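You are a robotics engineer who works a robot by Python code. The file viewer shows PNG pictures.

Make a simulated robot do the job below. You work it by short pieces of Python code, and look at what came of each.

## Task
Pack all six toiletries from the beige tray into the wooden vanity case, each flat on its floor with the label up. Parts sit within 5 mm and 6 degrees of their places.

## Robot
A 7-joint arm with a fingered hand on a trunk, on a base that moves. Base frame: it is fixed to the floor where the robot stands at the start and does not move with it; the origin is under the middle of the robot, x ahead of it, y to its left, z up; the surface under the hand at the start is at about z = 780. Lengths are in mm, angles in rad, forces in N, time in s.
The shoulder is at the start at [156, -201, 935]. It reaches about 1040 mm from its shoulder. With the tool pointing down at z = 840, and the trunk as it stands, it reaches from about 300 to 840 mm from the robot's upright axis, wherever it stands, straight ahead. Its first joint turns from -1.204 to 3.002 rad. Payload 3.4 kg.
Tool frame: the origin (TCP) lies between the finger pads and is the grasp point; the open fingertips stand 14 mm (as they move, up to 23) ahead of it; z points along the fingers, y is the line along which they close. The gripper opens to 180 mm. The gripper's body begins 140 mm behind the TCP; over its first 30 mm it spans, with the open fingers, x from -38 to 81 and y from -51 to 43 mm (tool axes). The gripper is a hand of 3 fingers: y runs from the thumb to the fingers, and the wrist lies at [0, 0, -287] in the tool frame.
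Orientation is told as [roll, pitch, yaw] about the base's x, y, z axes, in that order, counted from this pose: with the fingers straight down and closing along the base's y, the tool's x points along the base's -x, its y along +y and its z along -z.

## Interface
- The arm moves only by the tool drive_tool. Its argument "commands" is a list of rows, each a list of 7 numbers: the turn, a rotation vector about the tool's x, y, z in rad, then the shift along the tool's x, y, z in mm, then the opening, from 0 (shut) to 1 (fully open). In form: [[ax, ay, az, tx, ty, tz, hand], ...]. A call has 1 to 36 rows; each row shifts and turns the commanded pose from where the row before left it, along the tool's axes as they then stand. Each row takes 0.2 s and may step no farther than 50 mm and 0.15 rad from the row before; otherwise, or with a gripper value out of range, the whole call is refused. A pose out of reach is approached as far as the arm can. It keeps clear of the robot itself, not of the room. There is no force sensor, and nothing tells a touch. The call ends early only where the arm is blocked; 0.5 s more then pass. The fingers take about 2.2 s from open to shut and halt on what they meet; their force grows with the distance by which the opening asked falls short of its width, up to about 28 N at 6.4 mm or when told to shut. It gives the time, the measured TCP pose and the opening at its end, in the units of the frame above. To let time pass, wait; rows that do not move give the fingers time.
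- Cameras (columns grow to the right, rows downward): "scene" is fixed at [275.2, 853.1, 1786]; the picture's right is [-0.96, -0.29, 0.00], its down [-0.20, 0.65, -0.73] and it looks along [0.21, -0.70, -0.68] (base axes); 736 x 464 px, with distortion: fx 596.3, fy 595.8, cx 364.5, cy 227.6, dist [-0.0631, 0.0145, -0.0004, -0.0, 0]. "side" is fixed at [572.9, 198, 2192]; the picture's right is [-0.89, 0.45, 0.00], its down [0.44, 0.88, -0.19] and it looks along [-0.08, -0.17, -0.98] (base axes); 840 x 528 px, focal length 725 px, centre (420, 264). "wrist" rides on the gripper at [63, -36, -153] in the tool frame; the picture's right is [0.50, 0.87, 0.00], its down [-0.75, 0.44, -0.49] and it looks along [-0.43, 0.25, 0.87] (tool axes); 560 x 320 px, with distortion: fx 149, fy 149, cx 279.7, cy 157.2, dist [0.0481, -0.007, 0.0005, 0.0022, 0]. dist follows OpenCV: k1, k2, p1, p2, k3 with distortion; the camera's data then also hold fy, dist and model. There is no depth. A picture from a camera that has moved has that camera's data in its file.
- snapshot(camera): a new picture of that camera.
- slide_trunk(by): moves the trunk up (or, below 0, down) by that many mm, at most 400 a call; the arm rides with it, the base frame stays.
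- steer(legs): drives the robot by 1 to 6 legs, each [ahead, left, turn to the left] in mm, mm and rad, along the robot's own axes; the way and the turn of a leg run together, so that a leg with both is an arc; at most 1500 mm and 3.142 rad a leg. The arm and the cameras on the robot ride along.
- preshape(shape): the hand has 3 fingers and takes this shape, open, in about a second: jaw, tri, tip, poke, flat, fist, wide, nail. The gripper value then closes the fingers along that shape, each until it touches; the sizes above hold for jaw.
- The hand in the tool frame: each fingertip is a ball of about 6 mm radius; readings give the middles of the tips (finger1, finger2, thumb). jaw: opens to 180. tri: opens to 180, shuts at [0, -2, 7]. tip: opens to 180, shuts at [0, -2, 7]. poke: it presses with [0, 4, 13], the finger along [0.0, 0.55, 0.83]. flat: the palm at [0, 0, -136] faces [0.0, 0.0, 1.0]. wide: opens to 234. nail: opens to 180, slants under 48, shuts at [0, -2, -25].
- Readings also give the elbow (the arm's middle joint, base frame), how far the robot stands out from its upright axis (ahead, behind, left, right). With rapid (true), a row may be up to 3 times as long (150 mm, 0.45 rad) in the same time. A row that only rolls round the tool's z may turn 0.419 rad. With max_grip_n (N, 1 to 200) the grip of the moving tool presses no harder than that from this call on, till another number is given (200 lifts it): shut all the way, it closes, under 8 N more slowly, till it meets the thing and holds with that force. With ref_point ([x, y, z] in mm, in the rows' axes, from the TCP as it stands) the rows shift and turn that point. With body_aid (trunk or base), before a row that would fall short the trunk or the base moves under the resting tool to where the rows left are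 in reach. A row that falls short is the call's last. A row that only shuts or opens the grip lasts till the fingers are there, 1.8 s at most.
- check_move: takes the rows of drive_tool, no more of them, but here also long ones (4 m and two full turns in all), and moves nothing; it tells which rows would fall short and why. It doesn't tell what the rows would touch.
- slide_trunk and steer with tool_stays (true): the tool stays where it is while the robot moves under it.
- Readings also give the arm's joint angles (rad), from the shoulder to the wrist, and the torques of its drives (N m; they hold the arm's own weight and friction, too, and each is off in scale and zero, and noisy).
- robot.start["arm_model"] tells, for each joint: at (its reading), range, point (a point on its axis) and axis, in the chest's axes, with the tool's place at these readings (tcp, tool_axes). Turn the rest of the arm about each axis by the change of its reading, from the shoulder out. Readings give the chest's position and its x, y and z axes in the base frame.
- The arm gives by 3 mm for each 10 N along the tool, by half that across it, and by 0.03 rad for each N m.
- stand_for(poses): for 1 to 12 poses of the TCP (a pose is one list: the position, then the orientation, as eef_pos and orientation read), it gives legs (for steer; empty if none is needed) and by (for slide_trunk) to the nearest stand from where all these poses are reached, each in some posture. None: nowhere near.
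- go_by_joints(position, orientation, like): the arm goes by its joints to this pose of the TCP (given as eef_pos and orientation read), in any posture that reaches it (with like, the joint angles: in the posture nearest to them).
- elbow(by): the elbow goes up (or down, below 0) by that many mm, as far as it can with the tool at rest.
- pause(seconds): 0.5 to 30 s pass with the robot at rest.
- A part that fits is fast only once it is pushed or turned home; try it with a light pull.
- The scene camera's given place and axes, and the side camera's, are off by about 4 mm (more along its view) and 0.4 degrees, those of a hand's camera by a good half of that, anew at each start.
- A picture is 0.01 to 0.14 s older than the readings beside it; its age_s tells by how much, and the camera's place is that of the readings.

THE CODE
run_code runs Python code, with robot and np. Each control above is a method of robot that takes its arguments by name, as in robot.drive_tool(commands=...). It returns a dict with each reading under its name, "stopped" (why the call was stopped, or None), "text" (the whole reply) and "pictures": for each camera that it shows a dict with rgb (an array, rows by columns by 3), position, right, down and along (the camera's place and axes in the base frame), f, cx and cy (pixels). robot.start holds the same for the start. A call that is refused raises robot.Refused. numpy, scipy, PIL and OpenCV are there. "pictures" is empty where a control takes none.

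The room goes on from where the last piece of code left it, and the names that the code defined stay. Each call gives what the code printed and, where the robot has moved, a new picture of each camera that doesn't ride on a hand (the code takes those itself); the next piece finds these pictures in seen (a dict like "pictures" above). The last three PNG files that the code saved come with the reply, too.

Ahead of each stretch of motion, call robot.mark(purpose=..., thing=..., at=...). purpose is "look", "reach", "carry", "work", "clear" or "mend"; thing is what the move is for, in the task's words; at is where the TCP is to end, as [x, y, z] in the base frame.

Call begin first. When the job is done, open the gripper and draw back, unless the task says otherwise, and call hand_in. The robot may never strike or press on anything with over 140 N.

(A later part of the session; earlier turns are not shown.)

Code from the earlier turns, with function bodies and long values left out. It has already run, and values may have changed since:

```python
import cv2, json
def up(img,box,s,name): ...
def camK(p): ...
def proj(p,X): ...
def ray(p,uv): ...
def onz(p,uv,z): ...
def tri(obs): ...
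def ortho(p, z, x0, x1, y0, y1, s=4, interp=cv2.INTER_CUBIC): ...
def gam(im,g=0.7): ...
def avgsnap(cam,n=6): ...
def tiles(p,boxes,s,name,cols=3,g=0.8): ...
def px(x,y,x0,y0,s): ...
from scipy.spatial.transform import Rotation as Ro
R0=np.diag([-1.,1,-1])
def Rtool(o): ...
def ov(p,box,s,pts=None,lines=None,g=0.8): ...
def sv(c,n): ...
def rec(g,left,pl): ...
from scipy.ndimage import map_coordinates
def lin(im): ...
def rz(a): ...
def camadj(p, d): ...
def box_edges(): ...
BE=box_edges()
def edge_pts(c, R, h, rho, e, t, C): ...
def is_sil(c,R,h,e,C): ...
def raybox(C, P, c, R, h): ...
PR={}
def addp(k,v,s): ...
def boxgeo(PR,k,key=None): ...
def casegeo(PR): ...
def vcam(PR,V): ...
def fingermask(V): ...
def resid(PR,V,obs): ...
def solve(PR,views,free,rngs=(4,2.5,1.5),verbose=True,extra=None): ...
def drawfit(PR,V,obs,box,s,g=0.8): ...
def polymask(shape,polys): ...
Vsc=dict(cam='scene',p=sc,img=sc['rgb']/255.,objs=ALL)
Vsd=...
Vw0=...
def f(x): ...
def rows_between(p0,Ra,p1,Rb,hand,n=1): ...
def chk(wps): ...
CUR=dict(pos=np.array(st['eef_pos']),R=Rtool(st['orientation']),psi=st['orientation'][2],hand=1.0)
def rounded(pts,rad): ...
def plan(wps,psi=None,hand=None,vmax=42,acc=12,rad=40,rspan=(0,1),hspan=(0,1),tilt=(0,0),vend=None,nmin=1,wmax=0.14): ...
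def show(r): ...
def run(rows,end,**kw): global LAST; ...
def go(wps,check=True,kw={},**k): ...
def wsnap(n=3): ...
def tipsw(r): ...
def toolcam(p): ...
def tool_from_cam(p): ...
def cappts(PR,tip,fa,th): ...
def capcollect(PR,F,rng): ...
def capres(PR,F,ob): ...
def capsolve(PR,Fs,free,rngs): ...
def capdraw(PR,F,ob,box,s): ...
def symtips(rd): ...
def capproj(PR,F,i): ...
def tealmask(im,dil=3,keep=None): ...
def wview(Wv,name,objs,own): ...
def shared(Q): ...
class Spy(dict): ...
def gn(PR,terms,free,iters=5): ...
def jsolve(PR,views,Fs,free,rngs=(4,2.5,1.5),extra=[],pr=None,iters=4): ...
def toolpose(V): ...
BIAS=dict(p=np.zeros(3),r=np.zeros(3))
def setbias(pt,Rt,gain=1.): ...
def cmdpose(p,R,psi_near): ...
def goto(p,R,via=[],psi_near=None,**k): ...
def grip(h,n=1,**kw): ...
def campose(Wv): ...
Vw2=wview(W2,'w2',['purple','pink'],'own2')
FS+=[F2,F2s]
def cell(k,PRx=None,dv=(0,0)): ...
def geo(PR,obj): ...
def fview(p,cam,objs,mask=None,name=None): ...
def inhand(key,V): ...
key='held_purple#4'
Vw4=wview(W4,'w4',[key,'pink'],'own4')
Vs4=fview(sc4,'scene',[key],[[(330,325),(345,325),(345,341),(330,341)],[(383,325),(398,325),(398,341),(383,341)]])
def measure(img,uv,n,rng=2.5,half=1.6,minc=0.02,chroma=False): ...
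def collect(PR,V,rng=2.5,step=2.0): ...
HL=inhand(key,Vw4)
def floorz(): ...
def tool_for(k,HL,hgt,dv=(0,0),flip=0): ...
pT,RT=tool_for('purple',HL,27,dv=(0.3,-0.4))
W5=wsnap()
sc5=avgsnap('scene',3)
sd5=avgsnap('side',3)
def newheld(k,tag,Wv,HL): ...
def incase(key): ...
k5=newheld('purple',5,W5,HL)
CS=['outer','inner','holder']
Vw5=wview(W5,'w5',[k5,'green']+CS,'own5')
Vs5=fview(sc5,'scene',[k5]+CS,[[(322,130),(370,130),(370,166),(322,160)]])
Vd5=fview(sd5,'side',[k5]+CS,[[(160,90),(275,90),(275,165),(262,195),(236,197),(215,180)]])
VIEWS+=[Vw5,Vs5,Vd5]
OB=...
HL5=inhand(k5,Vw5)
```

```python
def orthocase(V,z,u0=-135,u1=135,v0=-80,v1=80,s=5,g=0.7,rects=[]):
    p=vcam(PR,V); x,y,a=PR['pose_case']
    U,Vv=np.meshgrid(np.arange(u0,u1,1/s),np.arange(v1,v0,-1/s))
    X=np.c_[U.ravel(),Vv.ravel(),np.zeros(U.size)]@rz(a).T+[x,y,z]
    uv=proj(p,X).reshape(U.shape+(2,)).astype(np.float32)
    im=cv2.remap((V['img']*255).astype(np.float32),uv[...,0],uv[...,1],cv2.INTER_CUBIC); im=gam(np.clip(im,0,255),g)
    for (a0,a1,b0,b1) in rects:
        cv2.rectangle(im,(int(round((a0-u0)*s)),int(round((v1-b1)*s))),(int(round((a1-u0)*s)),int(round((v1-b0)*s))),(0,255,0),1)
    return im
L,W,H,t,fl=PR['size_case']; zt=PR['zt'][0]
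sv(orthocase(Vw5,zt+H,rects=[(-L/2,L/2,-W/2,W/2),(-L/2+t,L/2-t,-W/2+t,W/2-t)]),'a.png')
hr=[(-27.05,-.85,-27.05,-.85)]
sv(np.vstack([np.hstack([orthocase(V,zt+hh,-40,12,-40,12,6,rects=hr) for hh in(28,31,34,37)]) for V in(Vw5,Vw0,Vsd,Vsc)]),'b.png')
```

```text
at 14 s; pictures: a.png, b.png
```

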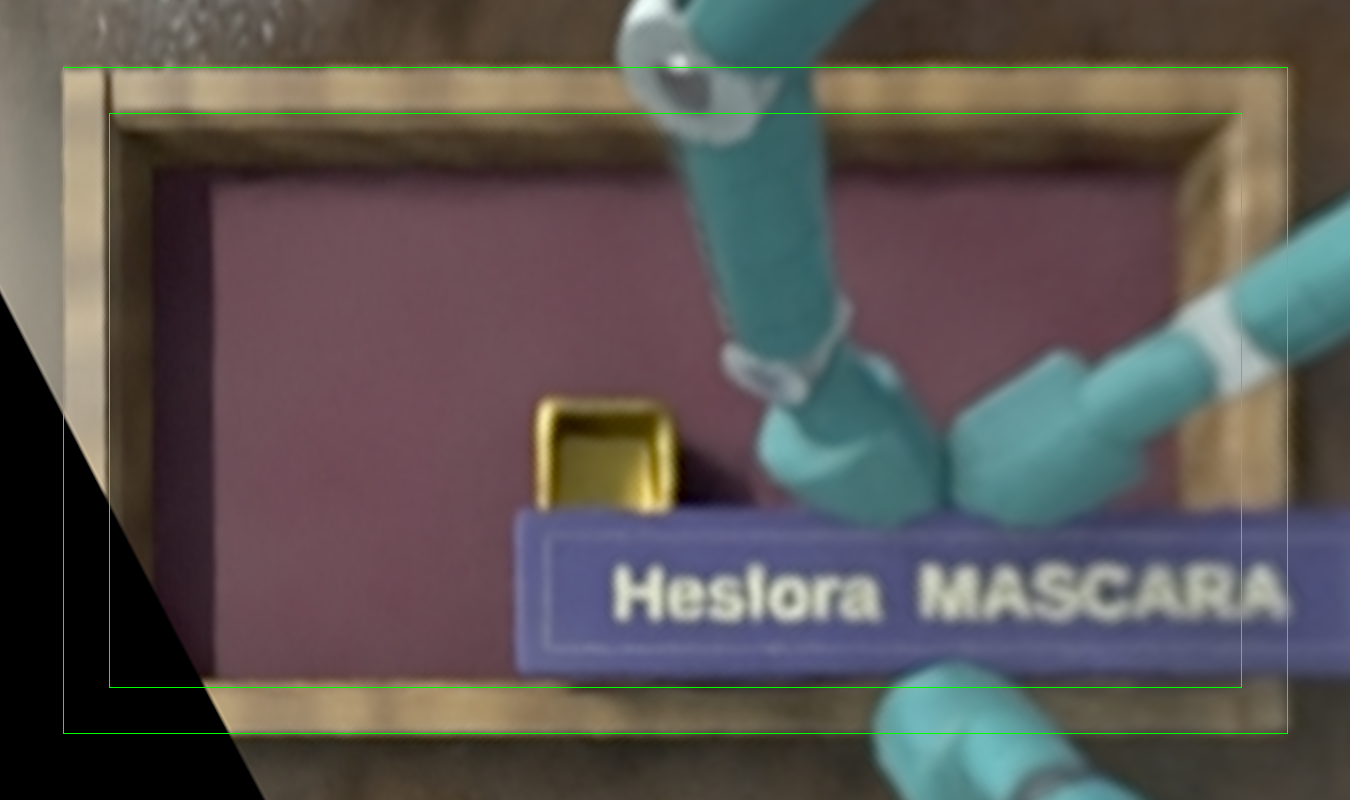

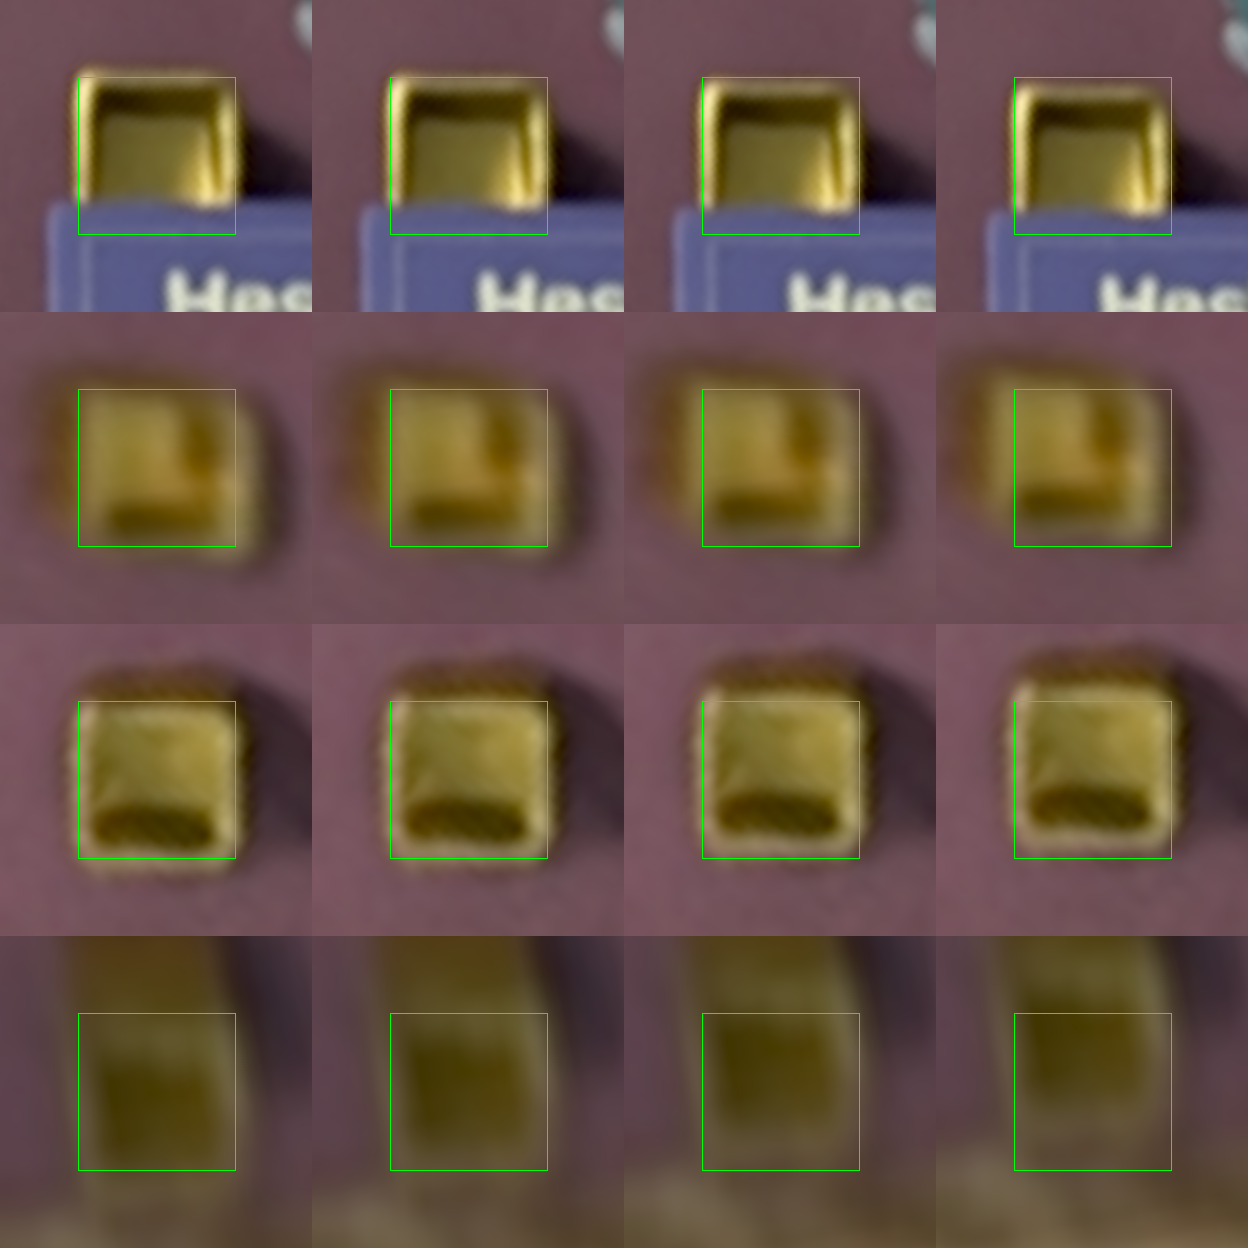

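```python
addp('holder',[-13.95,-13.95,26.5,31],[.2,.2,.2,.3])
for V in VIEWS: V['skip']=['holder']
def relmove(key,V,k,hgt,dv,flip=0,lev=1.0):
    # tool pose that takes the held box (as fitted in view V) to its cell
    pt,Rt=toolpose(V); c,R,h,_=geo(PR,key); v=PR[key]
    R=rz(v[5])@Ro.from_euler('xy',v[3:5]*lev).as_matrix(); top=v[:3]
    HLx=((top-pt)@Rt,Rt.T@R); setbias(pt,Rt)
    return tool_for(k,HLx,hgt,dv,flip)
OB,OF=jsolve(PR,VIEWS,FS,list(PR),rngs=(2,1.5),extra=[shared],pr=['pose_case','size_case',k5]); incase(k5)
pT,RT=relmove(k5,Vw5,'purple',23.5,(0.6,-0.7),lev=0.7)
r=goto(pT,RT,vmax=4,acc=3,nmin=2)
W6=wsnap(); campose(W6); sc6=avgsnap('scene',3); sd6=avgsnap('side',3)
k6=newheld('purple',6,W6,HL5)
Vw6=wview(W6,'w6',[k6,'green']+CS,'own6')
Vs6=fview(sc6,'scene',[k6]+CS,[[(322,130),(370,130),(370,166),(322,160)]])
Vd6=fview(sd6,'side',[k6]+CS,[[(160,90),(275,90),(275,165),(262,195),(236,197),(215,180)]])
for V in(Vw6,Vs6,Vd6): V['skip']=['holder']
OB,_=jsolve(PR,[Vw6,Vs6,Vd6],[],[k6,'own6'],rngs=(3,2,1.5))
HL6=inhand(k6,Vw6); incase(k6); print('hand',toolpose(Vw6)[0].round(1),'wanted',pT.round(1))
sv(drawfit(PR,Vw6,OB[0],(200,0,460,230),5),'c.png')
```

```text
pose_case [ 626.3328 -282.2602    0.121 ] +- [0.554 0.616 0.001]
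size_case [244.796  133.3742  28.2219   9.3313   9.7283] +- [0.373 0.248 0.295 0.137 0.337]
held_purple#5 [ 670.0179 -318.4167  851.5344    0.0368   -0.0041    0.1241] +- [0.583 0.656 0.895 0.017 0.005 0.002]
[('scene', 502, 0.13), ('side', 566, 0.16), ('w0', 310, 0.13), ('w1', 311, 0.12), ('w2', 169, 0.24), ('w4', 156, 0.08), ('scene', 43, 0.1), ('w5', 295, 0.18), ('scene', 193, 0.14), ('side', 238, 0.2)]
held_purple#5 bottom centre [ 39.13 -39.96  26.1 ] top centre [ 39.   -41.16  58.72] yaw 0.0032 | u -29.9 108.2 v -53.3 -26.6 z [25.3 26.3 25.9 26.9] | walls 113.1 57.4
bias [-4.13  0.58  1.12] [0.001  0.0014 0.0035]
3 rows
t 15.5 stopped None pos [675.7, -311.4, 848.1] ori [-0.136, 0.008, 0.119] gap 29.3 tips [[5.5, 9.1, 3.5], [-6.4, 10.5, 4.0], [0.7, -24.9, 6.5]]
  err [-1.5 -0.1  0.7] [-0.0009  0.0042 -0.0012] q [2.637, 0.881, -1.883, 1.456, -1.36, 1.817, 1.972] elbow [389.1, -478.6, 1070.5] chest [146.2, -5.3, 939.6] base [-0.8, 0.0, -0.001]
cam-derived [ 673.9 -311.4  848.7] [-0.1357  0.0091  0.1187] minus cmd [-3.3 -0.1  1.3] [-0.0007  0.0053 -0.0016]
held_purple#6 [ 673.6585 -319.2696  848.7333    0.0591    0.0068    0.1162] +- [0.131 0.146 0.32  0.018 0.005 0.002]
own6 [ 0.9245 -0.6396  0.3338 -0.0021  0.0017 -0.0005] +- [0.292 0.214 0.151 0.001 0.001 0.001]
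[('w6', 289, 0.16), ('scene', 193, 0.14), ('side', 240, 0.19)]
top centre in tool [ 0.54 -8.71  0.57] world roll,pitch,yaw [0.0591 0.0068 0.1162]
held_purple#6 bottom centre [ 42.3  -40.52  23.34] top centre [ 42.51 -42.45  55.92] yaw -0.0047 | u -26.8 111.4 v -54.0 -27.1 z [23.  24.6 22.1 23.6] | walls 113.1 57.4
hand [ 673.1 -310.6  848.1] wanted [ 673.1 -310.8  848.5]
at 15 s; pictures: scene, side, c.png
```

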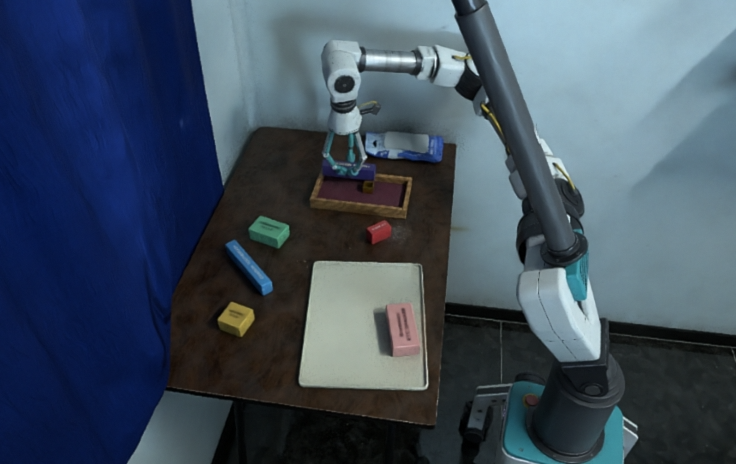

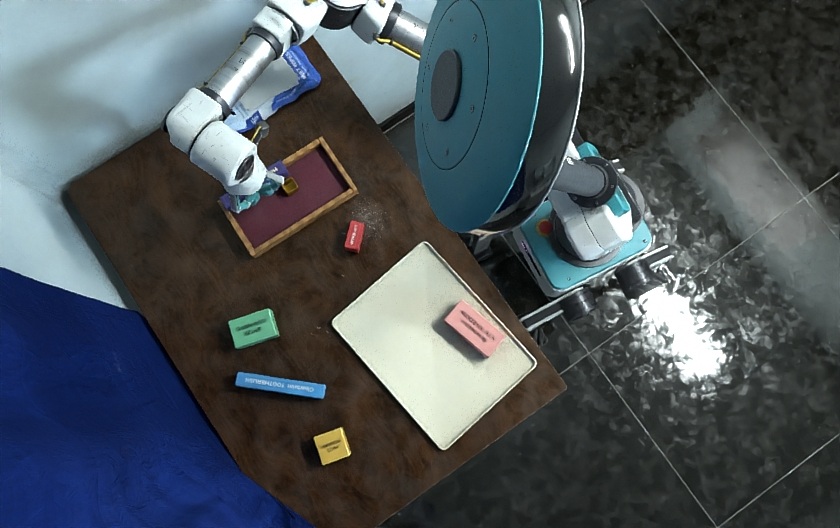

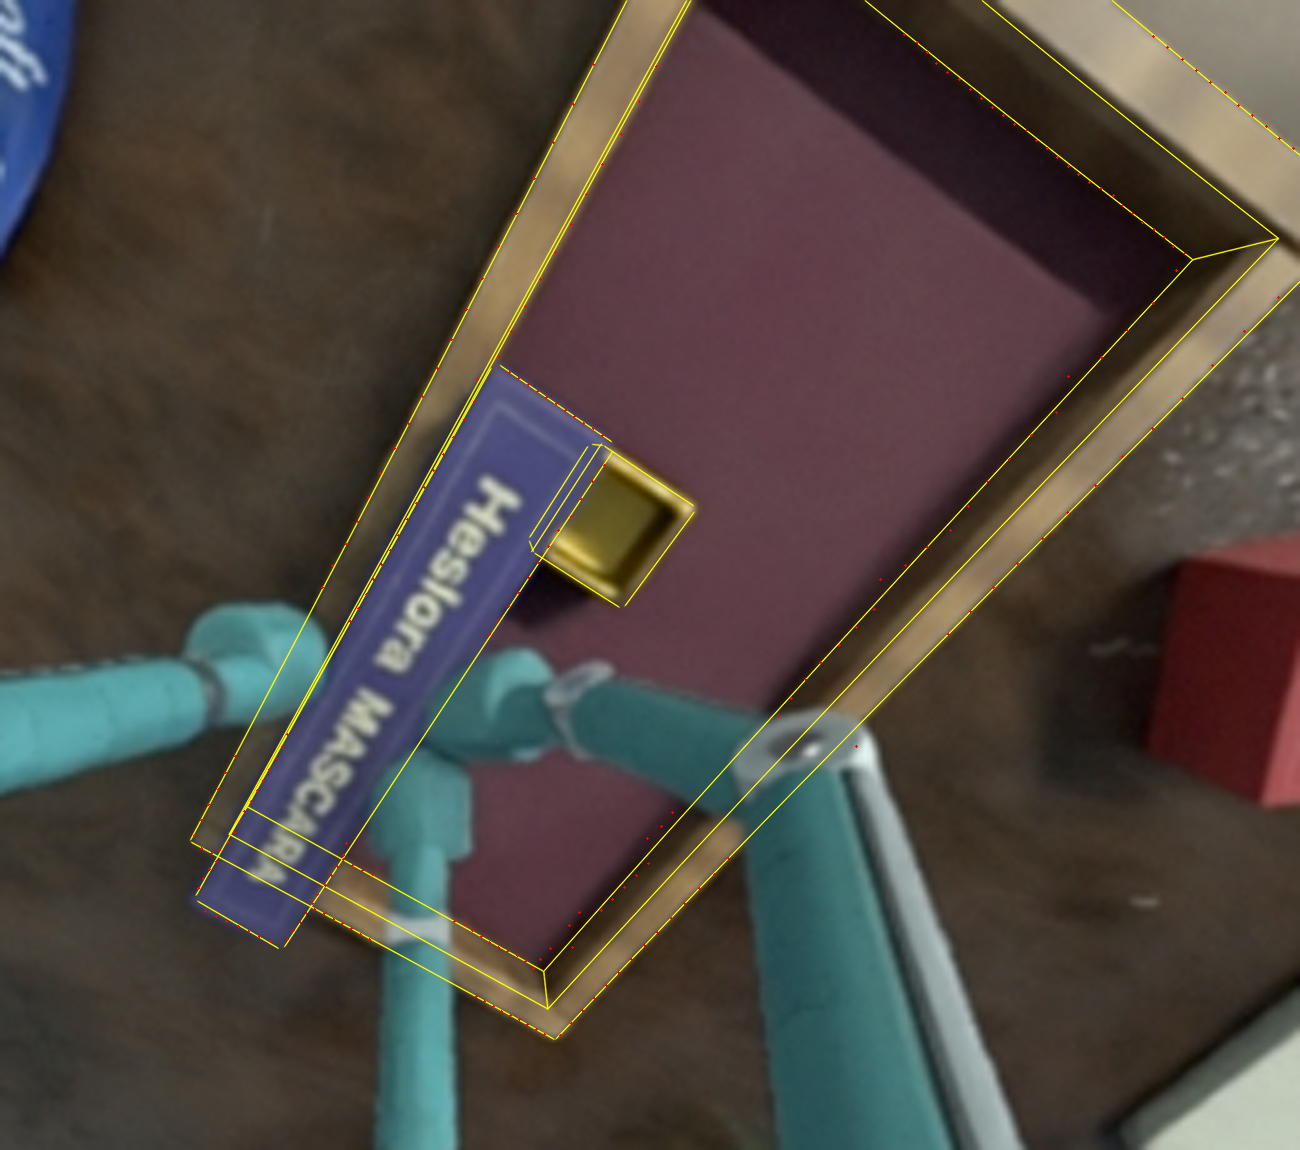

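```python
Rc=rz(PR['pose_case'][2])
def nudge(d_case,via=[],dyaw=0.,dR=None,hand=None,**k):
    R=rz(dyaw)@CUR['R']
    if dR is not None: R=Ro.from_rotvec(dR).as_matrix()@R
    e=Ro.from_matrix(R@R0.T).as_euler('xyz'); e[2]+=2*np.pi*np.round((CUR['psi']-e[2])/(2*np.pi))
    return go([CUR['pos']+Rc@np.array(v,float) for v in via+[d_case]],psi=e[2],tilt=(e[0],e[1]),hand=hand,**k)
r=nudge([0,-0.6,-23.3],via=[[-0.1,-0.3,-10]],dyaw=0.003,vmax=7,acc=4,vend=2.5,rad=5)
W7=wsnap(); campose(W7); sc7=avgsnap('scene',3); sd7=avgsnap('side',3)
def heldviews(k,tag,Wv,HL,others,scv=None,sdv=None,scmask=None,sdmask=None,free=[]):
    key=newheld(k,tag,Wv,HL); Vs=[wview(Wv,f'w{tag}',[key]+others,f'own{tag}')]
    if scv is not None: Vs.append(fview(scv,'scene',[key]+others,scmask))
    if sdv is not None: Vs.append(fview(sdv,'side',[key]+others,sdmask))
    for V in Vs: V['skip']=['holder']
    OB,_=jsolve(PR,Vs,[],[key,f'own{tag}']+free,rngs=(3,2,1.5))
    return key,Vs,OB
k7,Vs7,OB=heldviews('purple',7,W7,HL6,CS+['green'],sc7,None,[[(322,130),(370,130),(370,172),(322,168)]])
HL7=inhand(k7,Vs7[0]); incase(k7); print('hand',toolpose(Vs7[0])[0].round(1))
sv(drawfit(PR,Vs7[0],OB[0],(200,0,460,230),5),'c.png'); up(gam(sc7['rgb'],.7),(295,130,425,230),9,'a.png')
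```

```text
6 rows
t 17.2 stopped None pos [675.7, -311.5, 825.5] ori [-0.135, 0.005, 0.123] gap 29.7 tips [[5.0, 10.0, 4.9], [-5.4, 9.3, 3.7], [0.7, -24.9, 6.5]]
  err [-1.6  0.4  1.4] [ 0.0004  0.0014 -0.0002] q [2.606, 0.901, -1.887, 1.487, -1.379, 1.78, 1.981] elbow [390.2, -484.3, 1062.0] chest [144.2, -4.3, 938.8] base [-0.9, -0.1, -0.001]
cam-derived [ 674.3 -311.6  825.5] [-0.136   0.0067  0.1245] minus cmd [-3.   0.4  1.4] [-0.0008  0.003   0.0012]
held_purple#7 [ 673.3064 -319.7381  827.5656   -0.0206   -0.0041    0.1226] +- [0.185 0.14  0.343 0.029 0.006 0.002]
own7 [ 1.0129 -0.9034 -0.6284 -0.0023  0.0021  0.0029] +- [0.319 0.223 0.166 0.001 0.001 0.001]
[('w7', 276, 0.18), ('scene', 214, 0.19)]
top centre in tool [ 0.61 -9.03 -0.76] world roll,pitch,yaw [-0.0206 -0.0041  0.1226]
held_purple#7 bottom centre [ 42.24 -43.54   2.12] top centre [ 42.11 -42.87  34.75] yaw 0.0017 | u -26.8 111.3 v -56.8 -30.3 z [2.1 1.6 2.7 2.1] | walls 113.1 57.4
hand [ 672.8 -310.9  825.6]
at 17 s; pictures: scene, side, c.png, a.png
```

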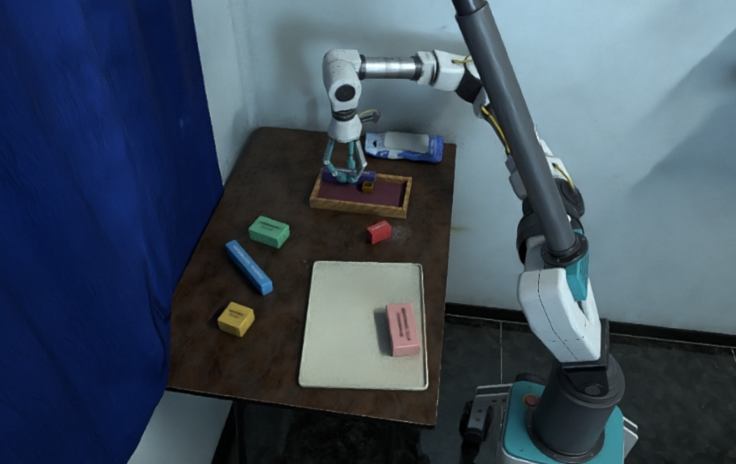

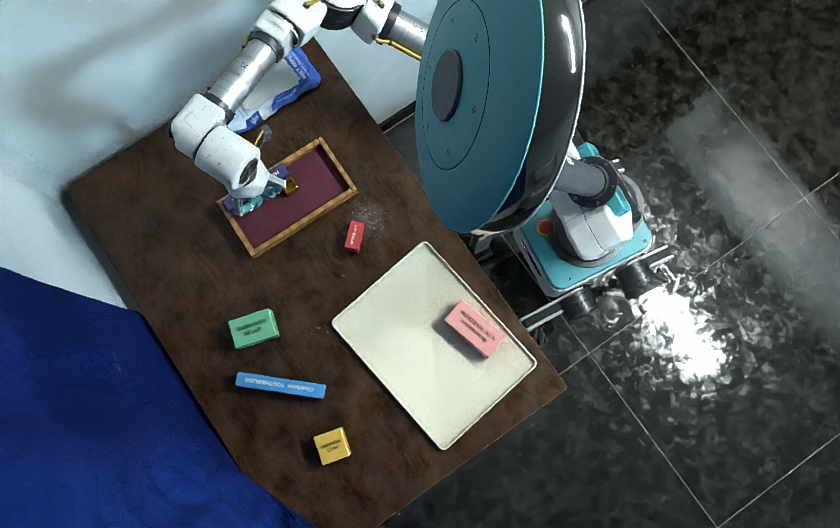

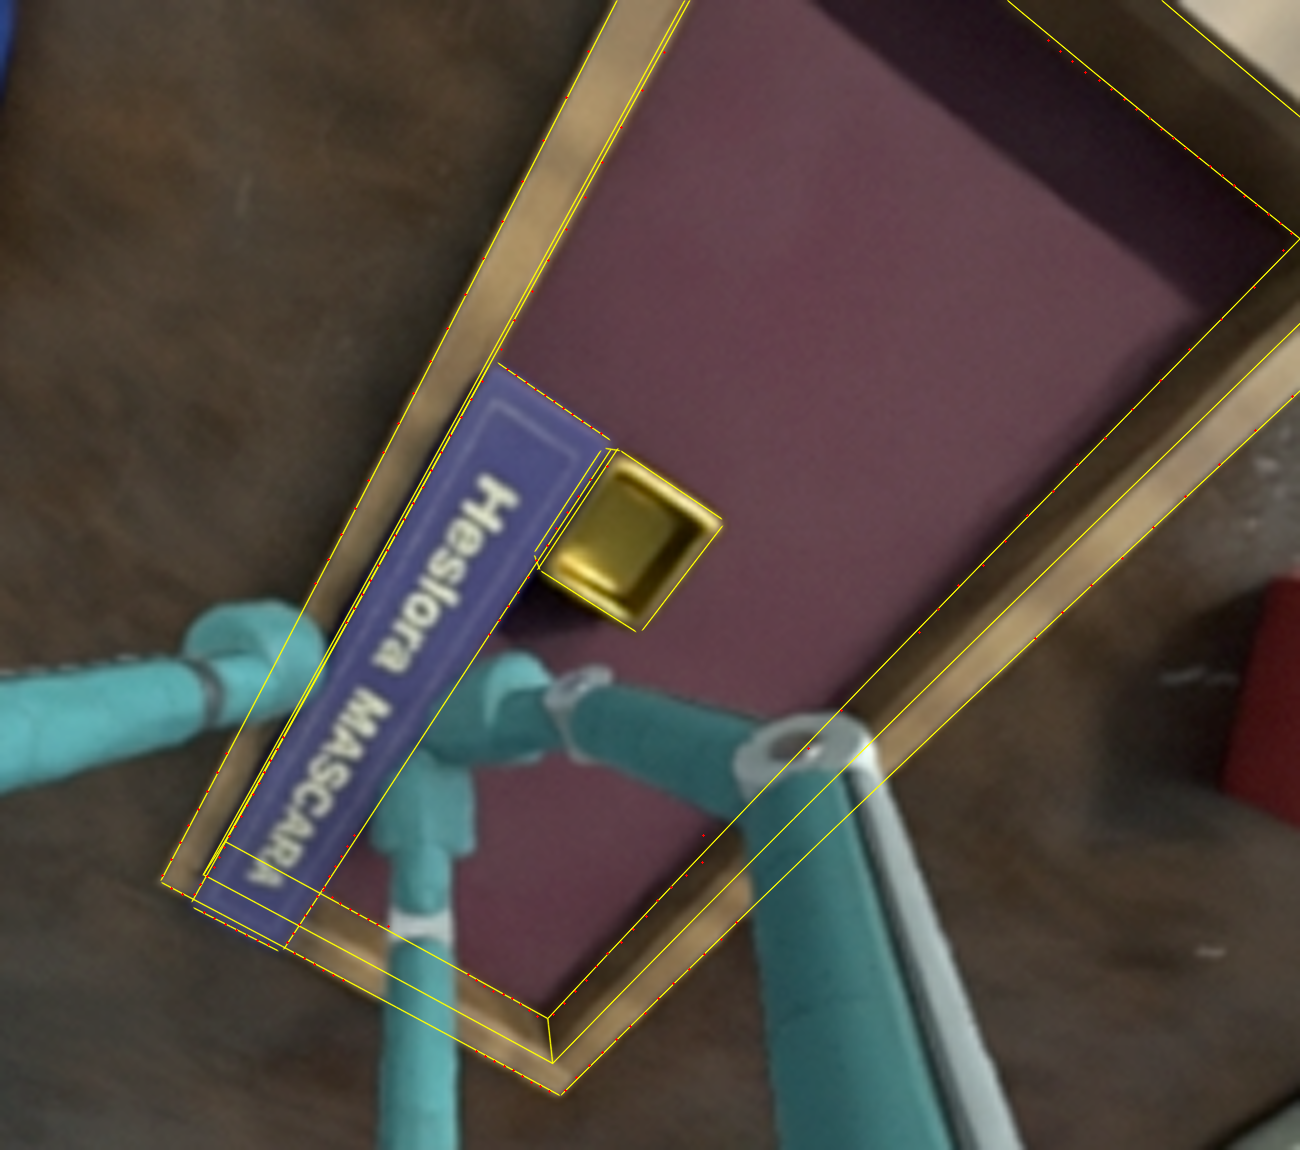

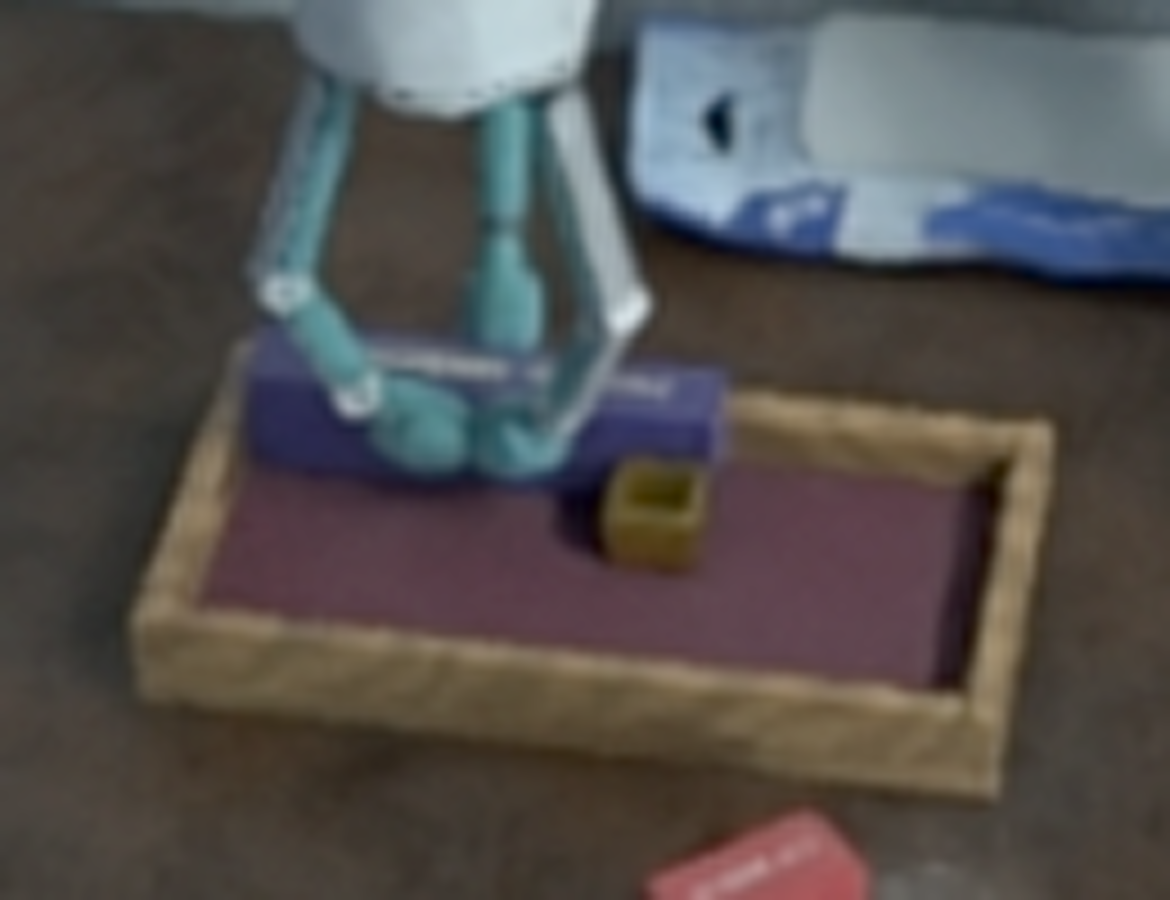

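```python
p=CUR['pos']+BIAS['p']
robot.mark(purpose='clear',thing='mascara',at=[float(p[0]),float(p[1]),float(p[2]+35)])
r=grip(0.245)
W8=wsnap(); up(gam(W8['rgb'],.8),(200,0,460,230),4,'b.png')
```

```text
t 18.4 stopped None pos [675.6, -311.4, 825.2] ori [-0.135, 0.005, 0.125] gap 46.1 tips [[24.6, 15.0, 7.0], [-24.6, 13.8, 7.3], [-0.5, -28.5, 7.7]]
  err [-1.7  0.5  1.1] [0.0004 0.0014 0.0018] q [2.606, 0.902, -1.887, 1.491, -1.379, 1.78, 1.983] elbow [384.7, -484.6, 1059.5] chest [145.6, -4.9, 940.6] base [-0.8, 0.0, -0.001]
at 18 s; pictures: scene, side, b.png
```

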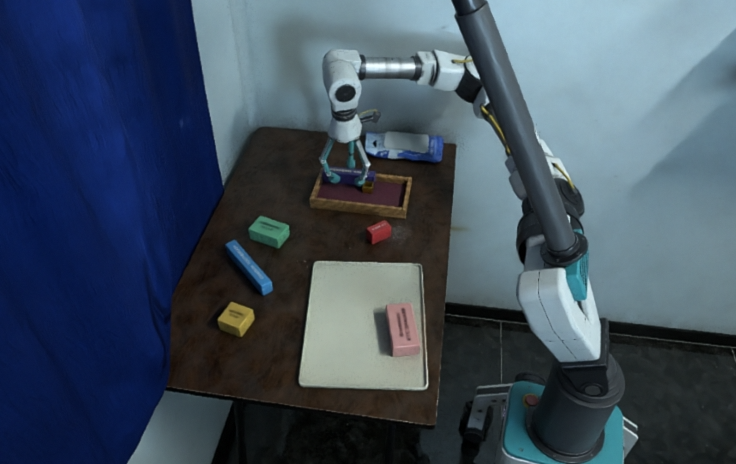

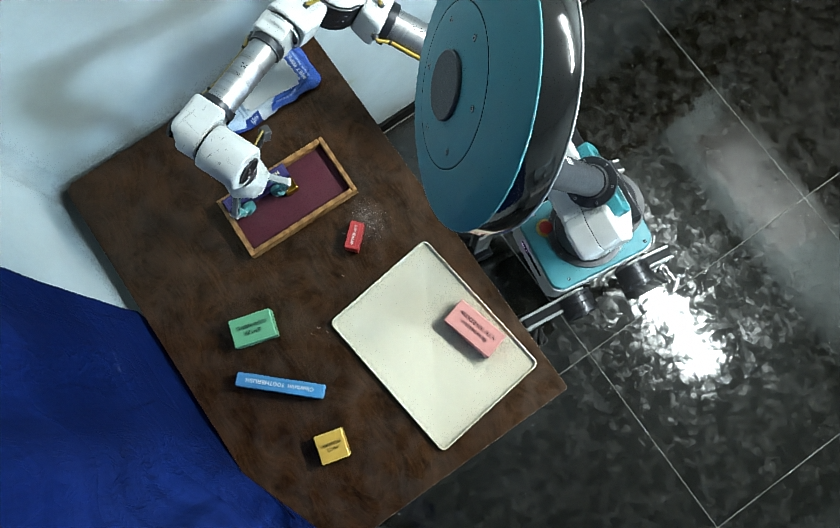

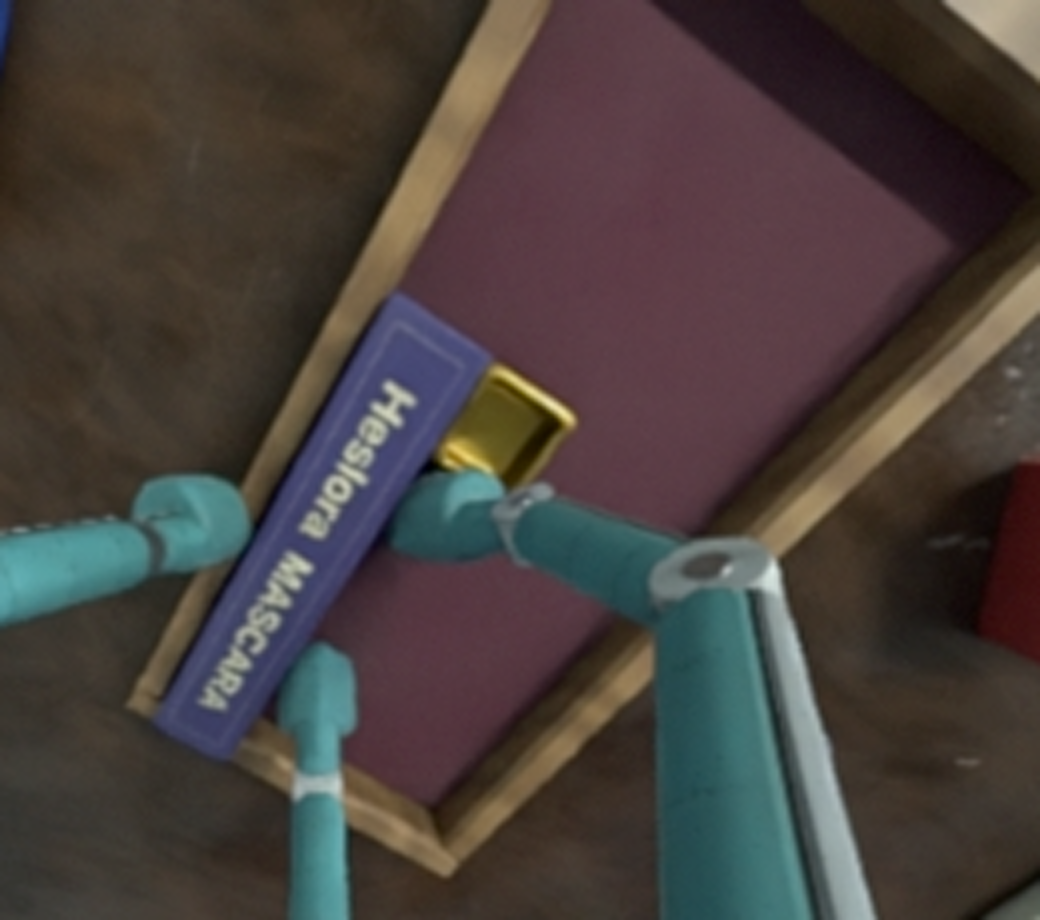

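```python
def grasp_pose(k,psi,off,depth,key=None):
    x,y,a=PR[key or 'pose_'+k]; top=PR['zt'][0]+(PR['ztray'][0] if k in('pink','purple') else 0)+PR['size_'+k][2]
    R=Rtool([0,0,psi]); return np.array([x,y,top+7-depth])-R@[off[0],off[1],0],R
psi=PR['pose_green'][2]
Gp,GR=grasp_pose('green',psi,(0,-14),6); print(Gp)
robot.mark(purpose='reach',thing='soap',at=[float(a) for a in Gp])
BIAS['p']=np.array([-3.,0,1.5]);BIAS['r']*=0
p=CUR['pos']+BIAS['p']
r=goto(Gp+[0,0,32],GR,via=[p+[0,-0.5,52],Gp+[-6,-12,66]],rad=[26,30],hand=0.55,hspan=(0.1,0.7),rspan=(0.1,0.85),vmax=40,acc=9,vend=6)
W9=wsnap(); campose(W9); sc9=avgsnap('scene',3); sd9=avgsnap('side',3)
c=cell('purple'); addp('in_purple',[c[0],c[1],PR['pose_case'][2]],[5,5,.1])
Vw8=wview(W8,'w8',['in_purple']+CS,'own8'); Vw9=wview(W9,'w9',['green','blue','in_purple','red']+CS,'own9')
Vs9=fview(sc9,'scene',['in_purple','red']+CS); Vd9=fview(sd9,'side',['in_purple']+CS,[[(255,235),(300,170),(330,100),(400,100),(330,240)]])
for V in(Vw8,Vw9,Vs9,Vd9): V['skip']=['holder']
sv(drawfit(PR,Vw9,None,(0,0,560,320),2.5),'c.png')
```

```text
[797.45716062 -58.35090953 816.45686269]
14 rows
t 21.6 stopped None pos [799.8, -57.6, 848.4] ori [0.002, 0.006, -0.147] gap 98.0 tips [[48.0, 28.1, 7.3], [-48.8, 28.1, 7.1], [-0.1, -56.1, 7.5]]
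  err [-0.7  0.8  1.4] [ 0.0029  0.0056 -0.0003] q [2.423, 0.243, -1.81, 0.785, -1.21, 1.731, 2.246] elbow [510.6, -262.1, 1074.1] chest [142.7, -2.7, 946.0] base [-0.8, 0.0, -0.001]
cam-derived [798.9 -58.3 848.2] [ 0.0028  0.0053 -0.1468] minus cmd [-1.6  0.   1.2] [ 0.0035  0.0048 -0.0002]
at 22 s; pictures: scene, side, c.png
```

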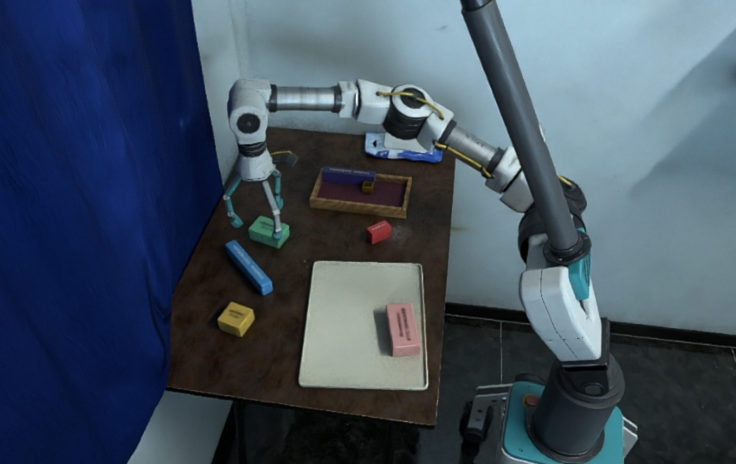

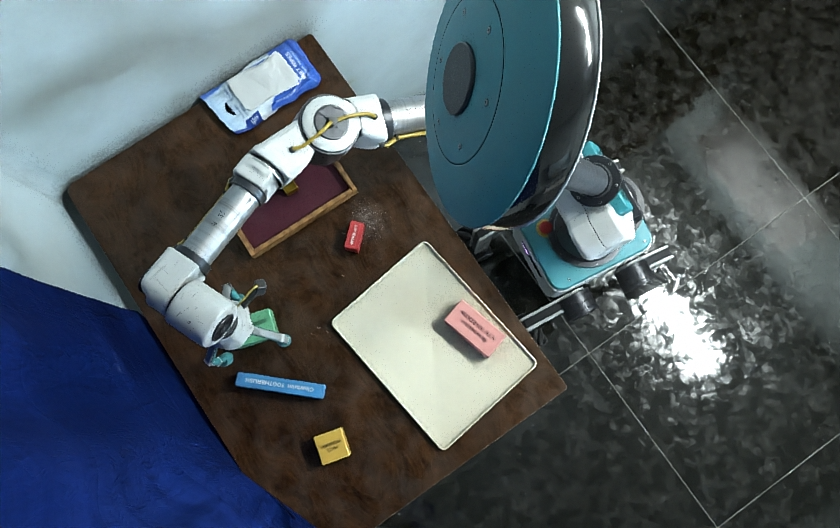

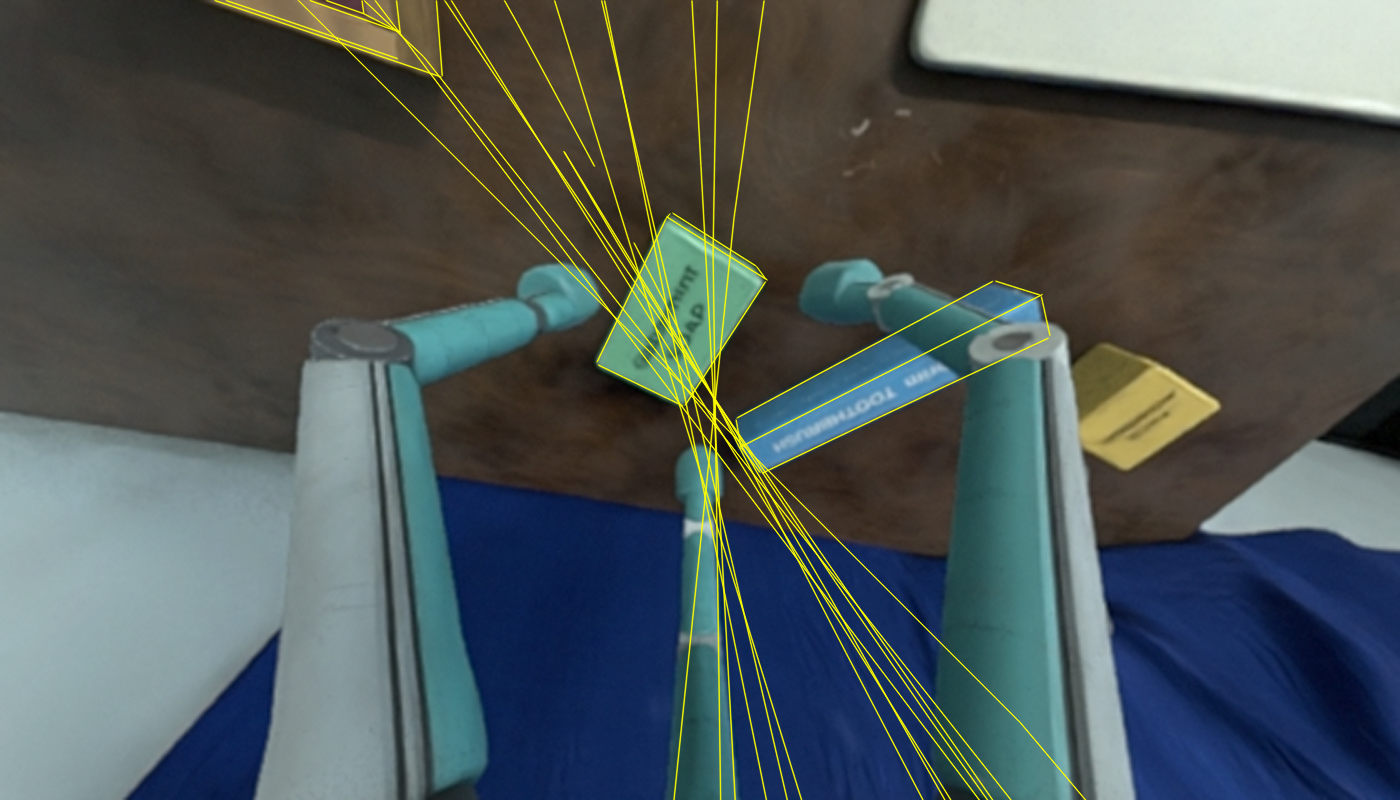

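```python
_proj=proj
def proj(p,X):
    uv=_proj(p,X)
    if p['f']<200:
        K,d,R,C=camK(p); Y=(np.atleast_2d(np.array(X,float))-C)@R.T
        rr=np.hypot(Y[:,0],Y[:,1]); bad=(Y[:,2]<=0)|(rr>2.15*Y[:,2])
        if bad.any():
            uv[bad]=np.array([p['cx'],p['cy']])+Y[bad,:2]/rr[bad,None]*(330+60*np.arctan2(rr[bad],Y[bad,2]))[:,None]
    return uv
LINKS=[[(122,126),(168,126),(198,319),(102,319)],[(386,126),(428,126),(455,319),(372,319)],[(270,200),(290,200),(298,319),(262,319)],[(345,107),(368,107),(368,122),(345,122)]]
Vw9=wview(W9,'w9',['green','blue','yellow','outer'],'own9')
Vd9['objs']=['red']; 
VIEWS+=[Vw8,Vw9,Vs9]
for V in VIEWS: V['skip']=['holder']
ACT=lambda: [k for k in PR if not(k.startswith(('held_','own')) and not any(k in V['objs'] or k==V.get('own') for V in VIEWS))]
OB,OF=jsolve(PR,VIEWS,FS,ACT(),rngs=(2.5,1.5),extra=[shared],pr=['cam_wrist','zt','unit','pose_case','size_case','in_purple','pose_green','pose_blue','pose_yellow','own8','own9'])
incase('in_purple')
pt,Rt=toolpose(Vw9); print(pt.round(1))
sv(drawfit(PR,Vw9,OB[-2],(160,0,520,220),3.7),'c.png'); sv(drawfit(PR,Vw8,OB[-3],(200,0,460,230),4.5),'b.png'); sv(drawfit(PR,Vs9,OB[-1],(300,150,420,250),9),'a.png')
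```

```text
cam_wrist [-1.4818 -0.1292  3.7712 -0.0013  0.0083  0.0024] +- [0.206 0.379 0.608 0.001 0.001 0.001]
zt [782.6831] +- [0.797]
unit [27.9246  1.586  32.8215] +- [0.053 0.148 0.239]
pose_case [ 626.6092 -282.6947    0.1216] +- [0.425 0.459 0.001]
size_case [245.045  133.5429  28.361    9.6782  10.5092] +- [0.309 0.207 0.249 0.107 0.258]
in_purple [ 674.0537 -319.3391    0.1251] +- [0.459 0.5   0.003]
pose_green [795.8609 -72.466   -0.1459] +- [0.453 0.416 0.003]
pose_blue [794.3966  48.5406  -0.6131] +- [0.461 0.421 0.002]
pose_yellow [754.5436 193.924   -0.1161] +- [0.472 0.472 0.004]
own8 [0.423  0.0367 0.2514 0.0018 0.003  0.0003] +- [0.501 0.496 0.395 0.002 0.002 0.001]
own9 [ 0.4165 -0.1674 -0.3591  0.0003  0.0002  0.0002] +- [0.441 0.473 0.402 0.002 0.001 0.001]
[('scene', 498, 0.13), ('side', 565, 0.17), ('w0', 310, 0.15), ('w1', 311, 0.11), ('w2', 169, 0.26), ('w4', 156, 0.07), ('scene', 42, 0.14), ('w5', 297, 0.17), ('scene', 193, 0.17), ('side', 234, 0.21), ('w8', 245, 0.17), ('w9', 236, 0.09), ('scene', 227, 0.23)]
in_purple bottom centre [ 42.65 -42.13   0.  ] top centre [ 42.65 -42.13  33.07] yaw 0.0034 | u -26.5 111.8 v -55.6 -28.7 z [0. 0. 0. 0.] | walls 112.8 57.1
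[798.4 -58.  848.4]
at 22 s; pictures: c.png, b.png, a.png
```

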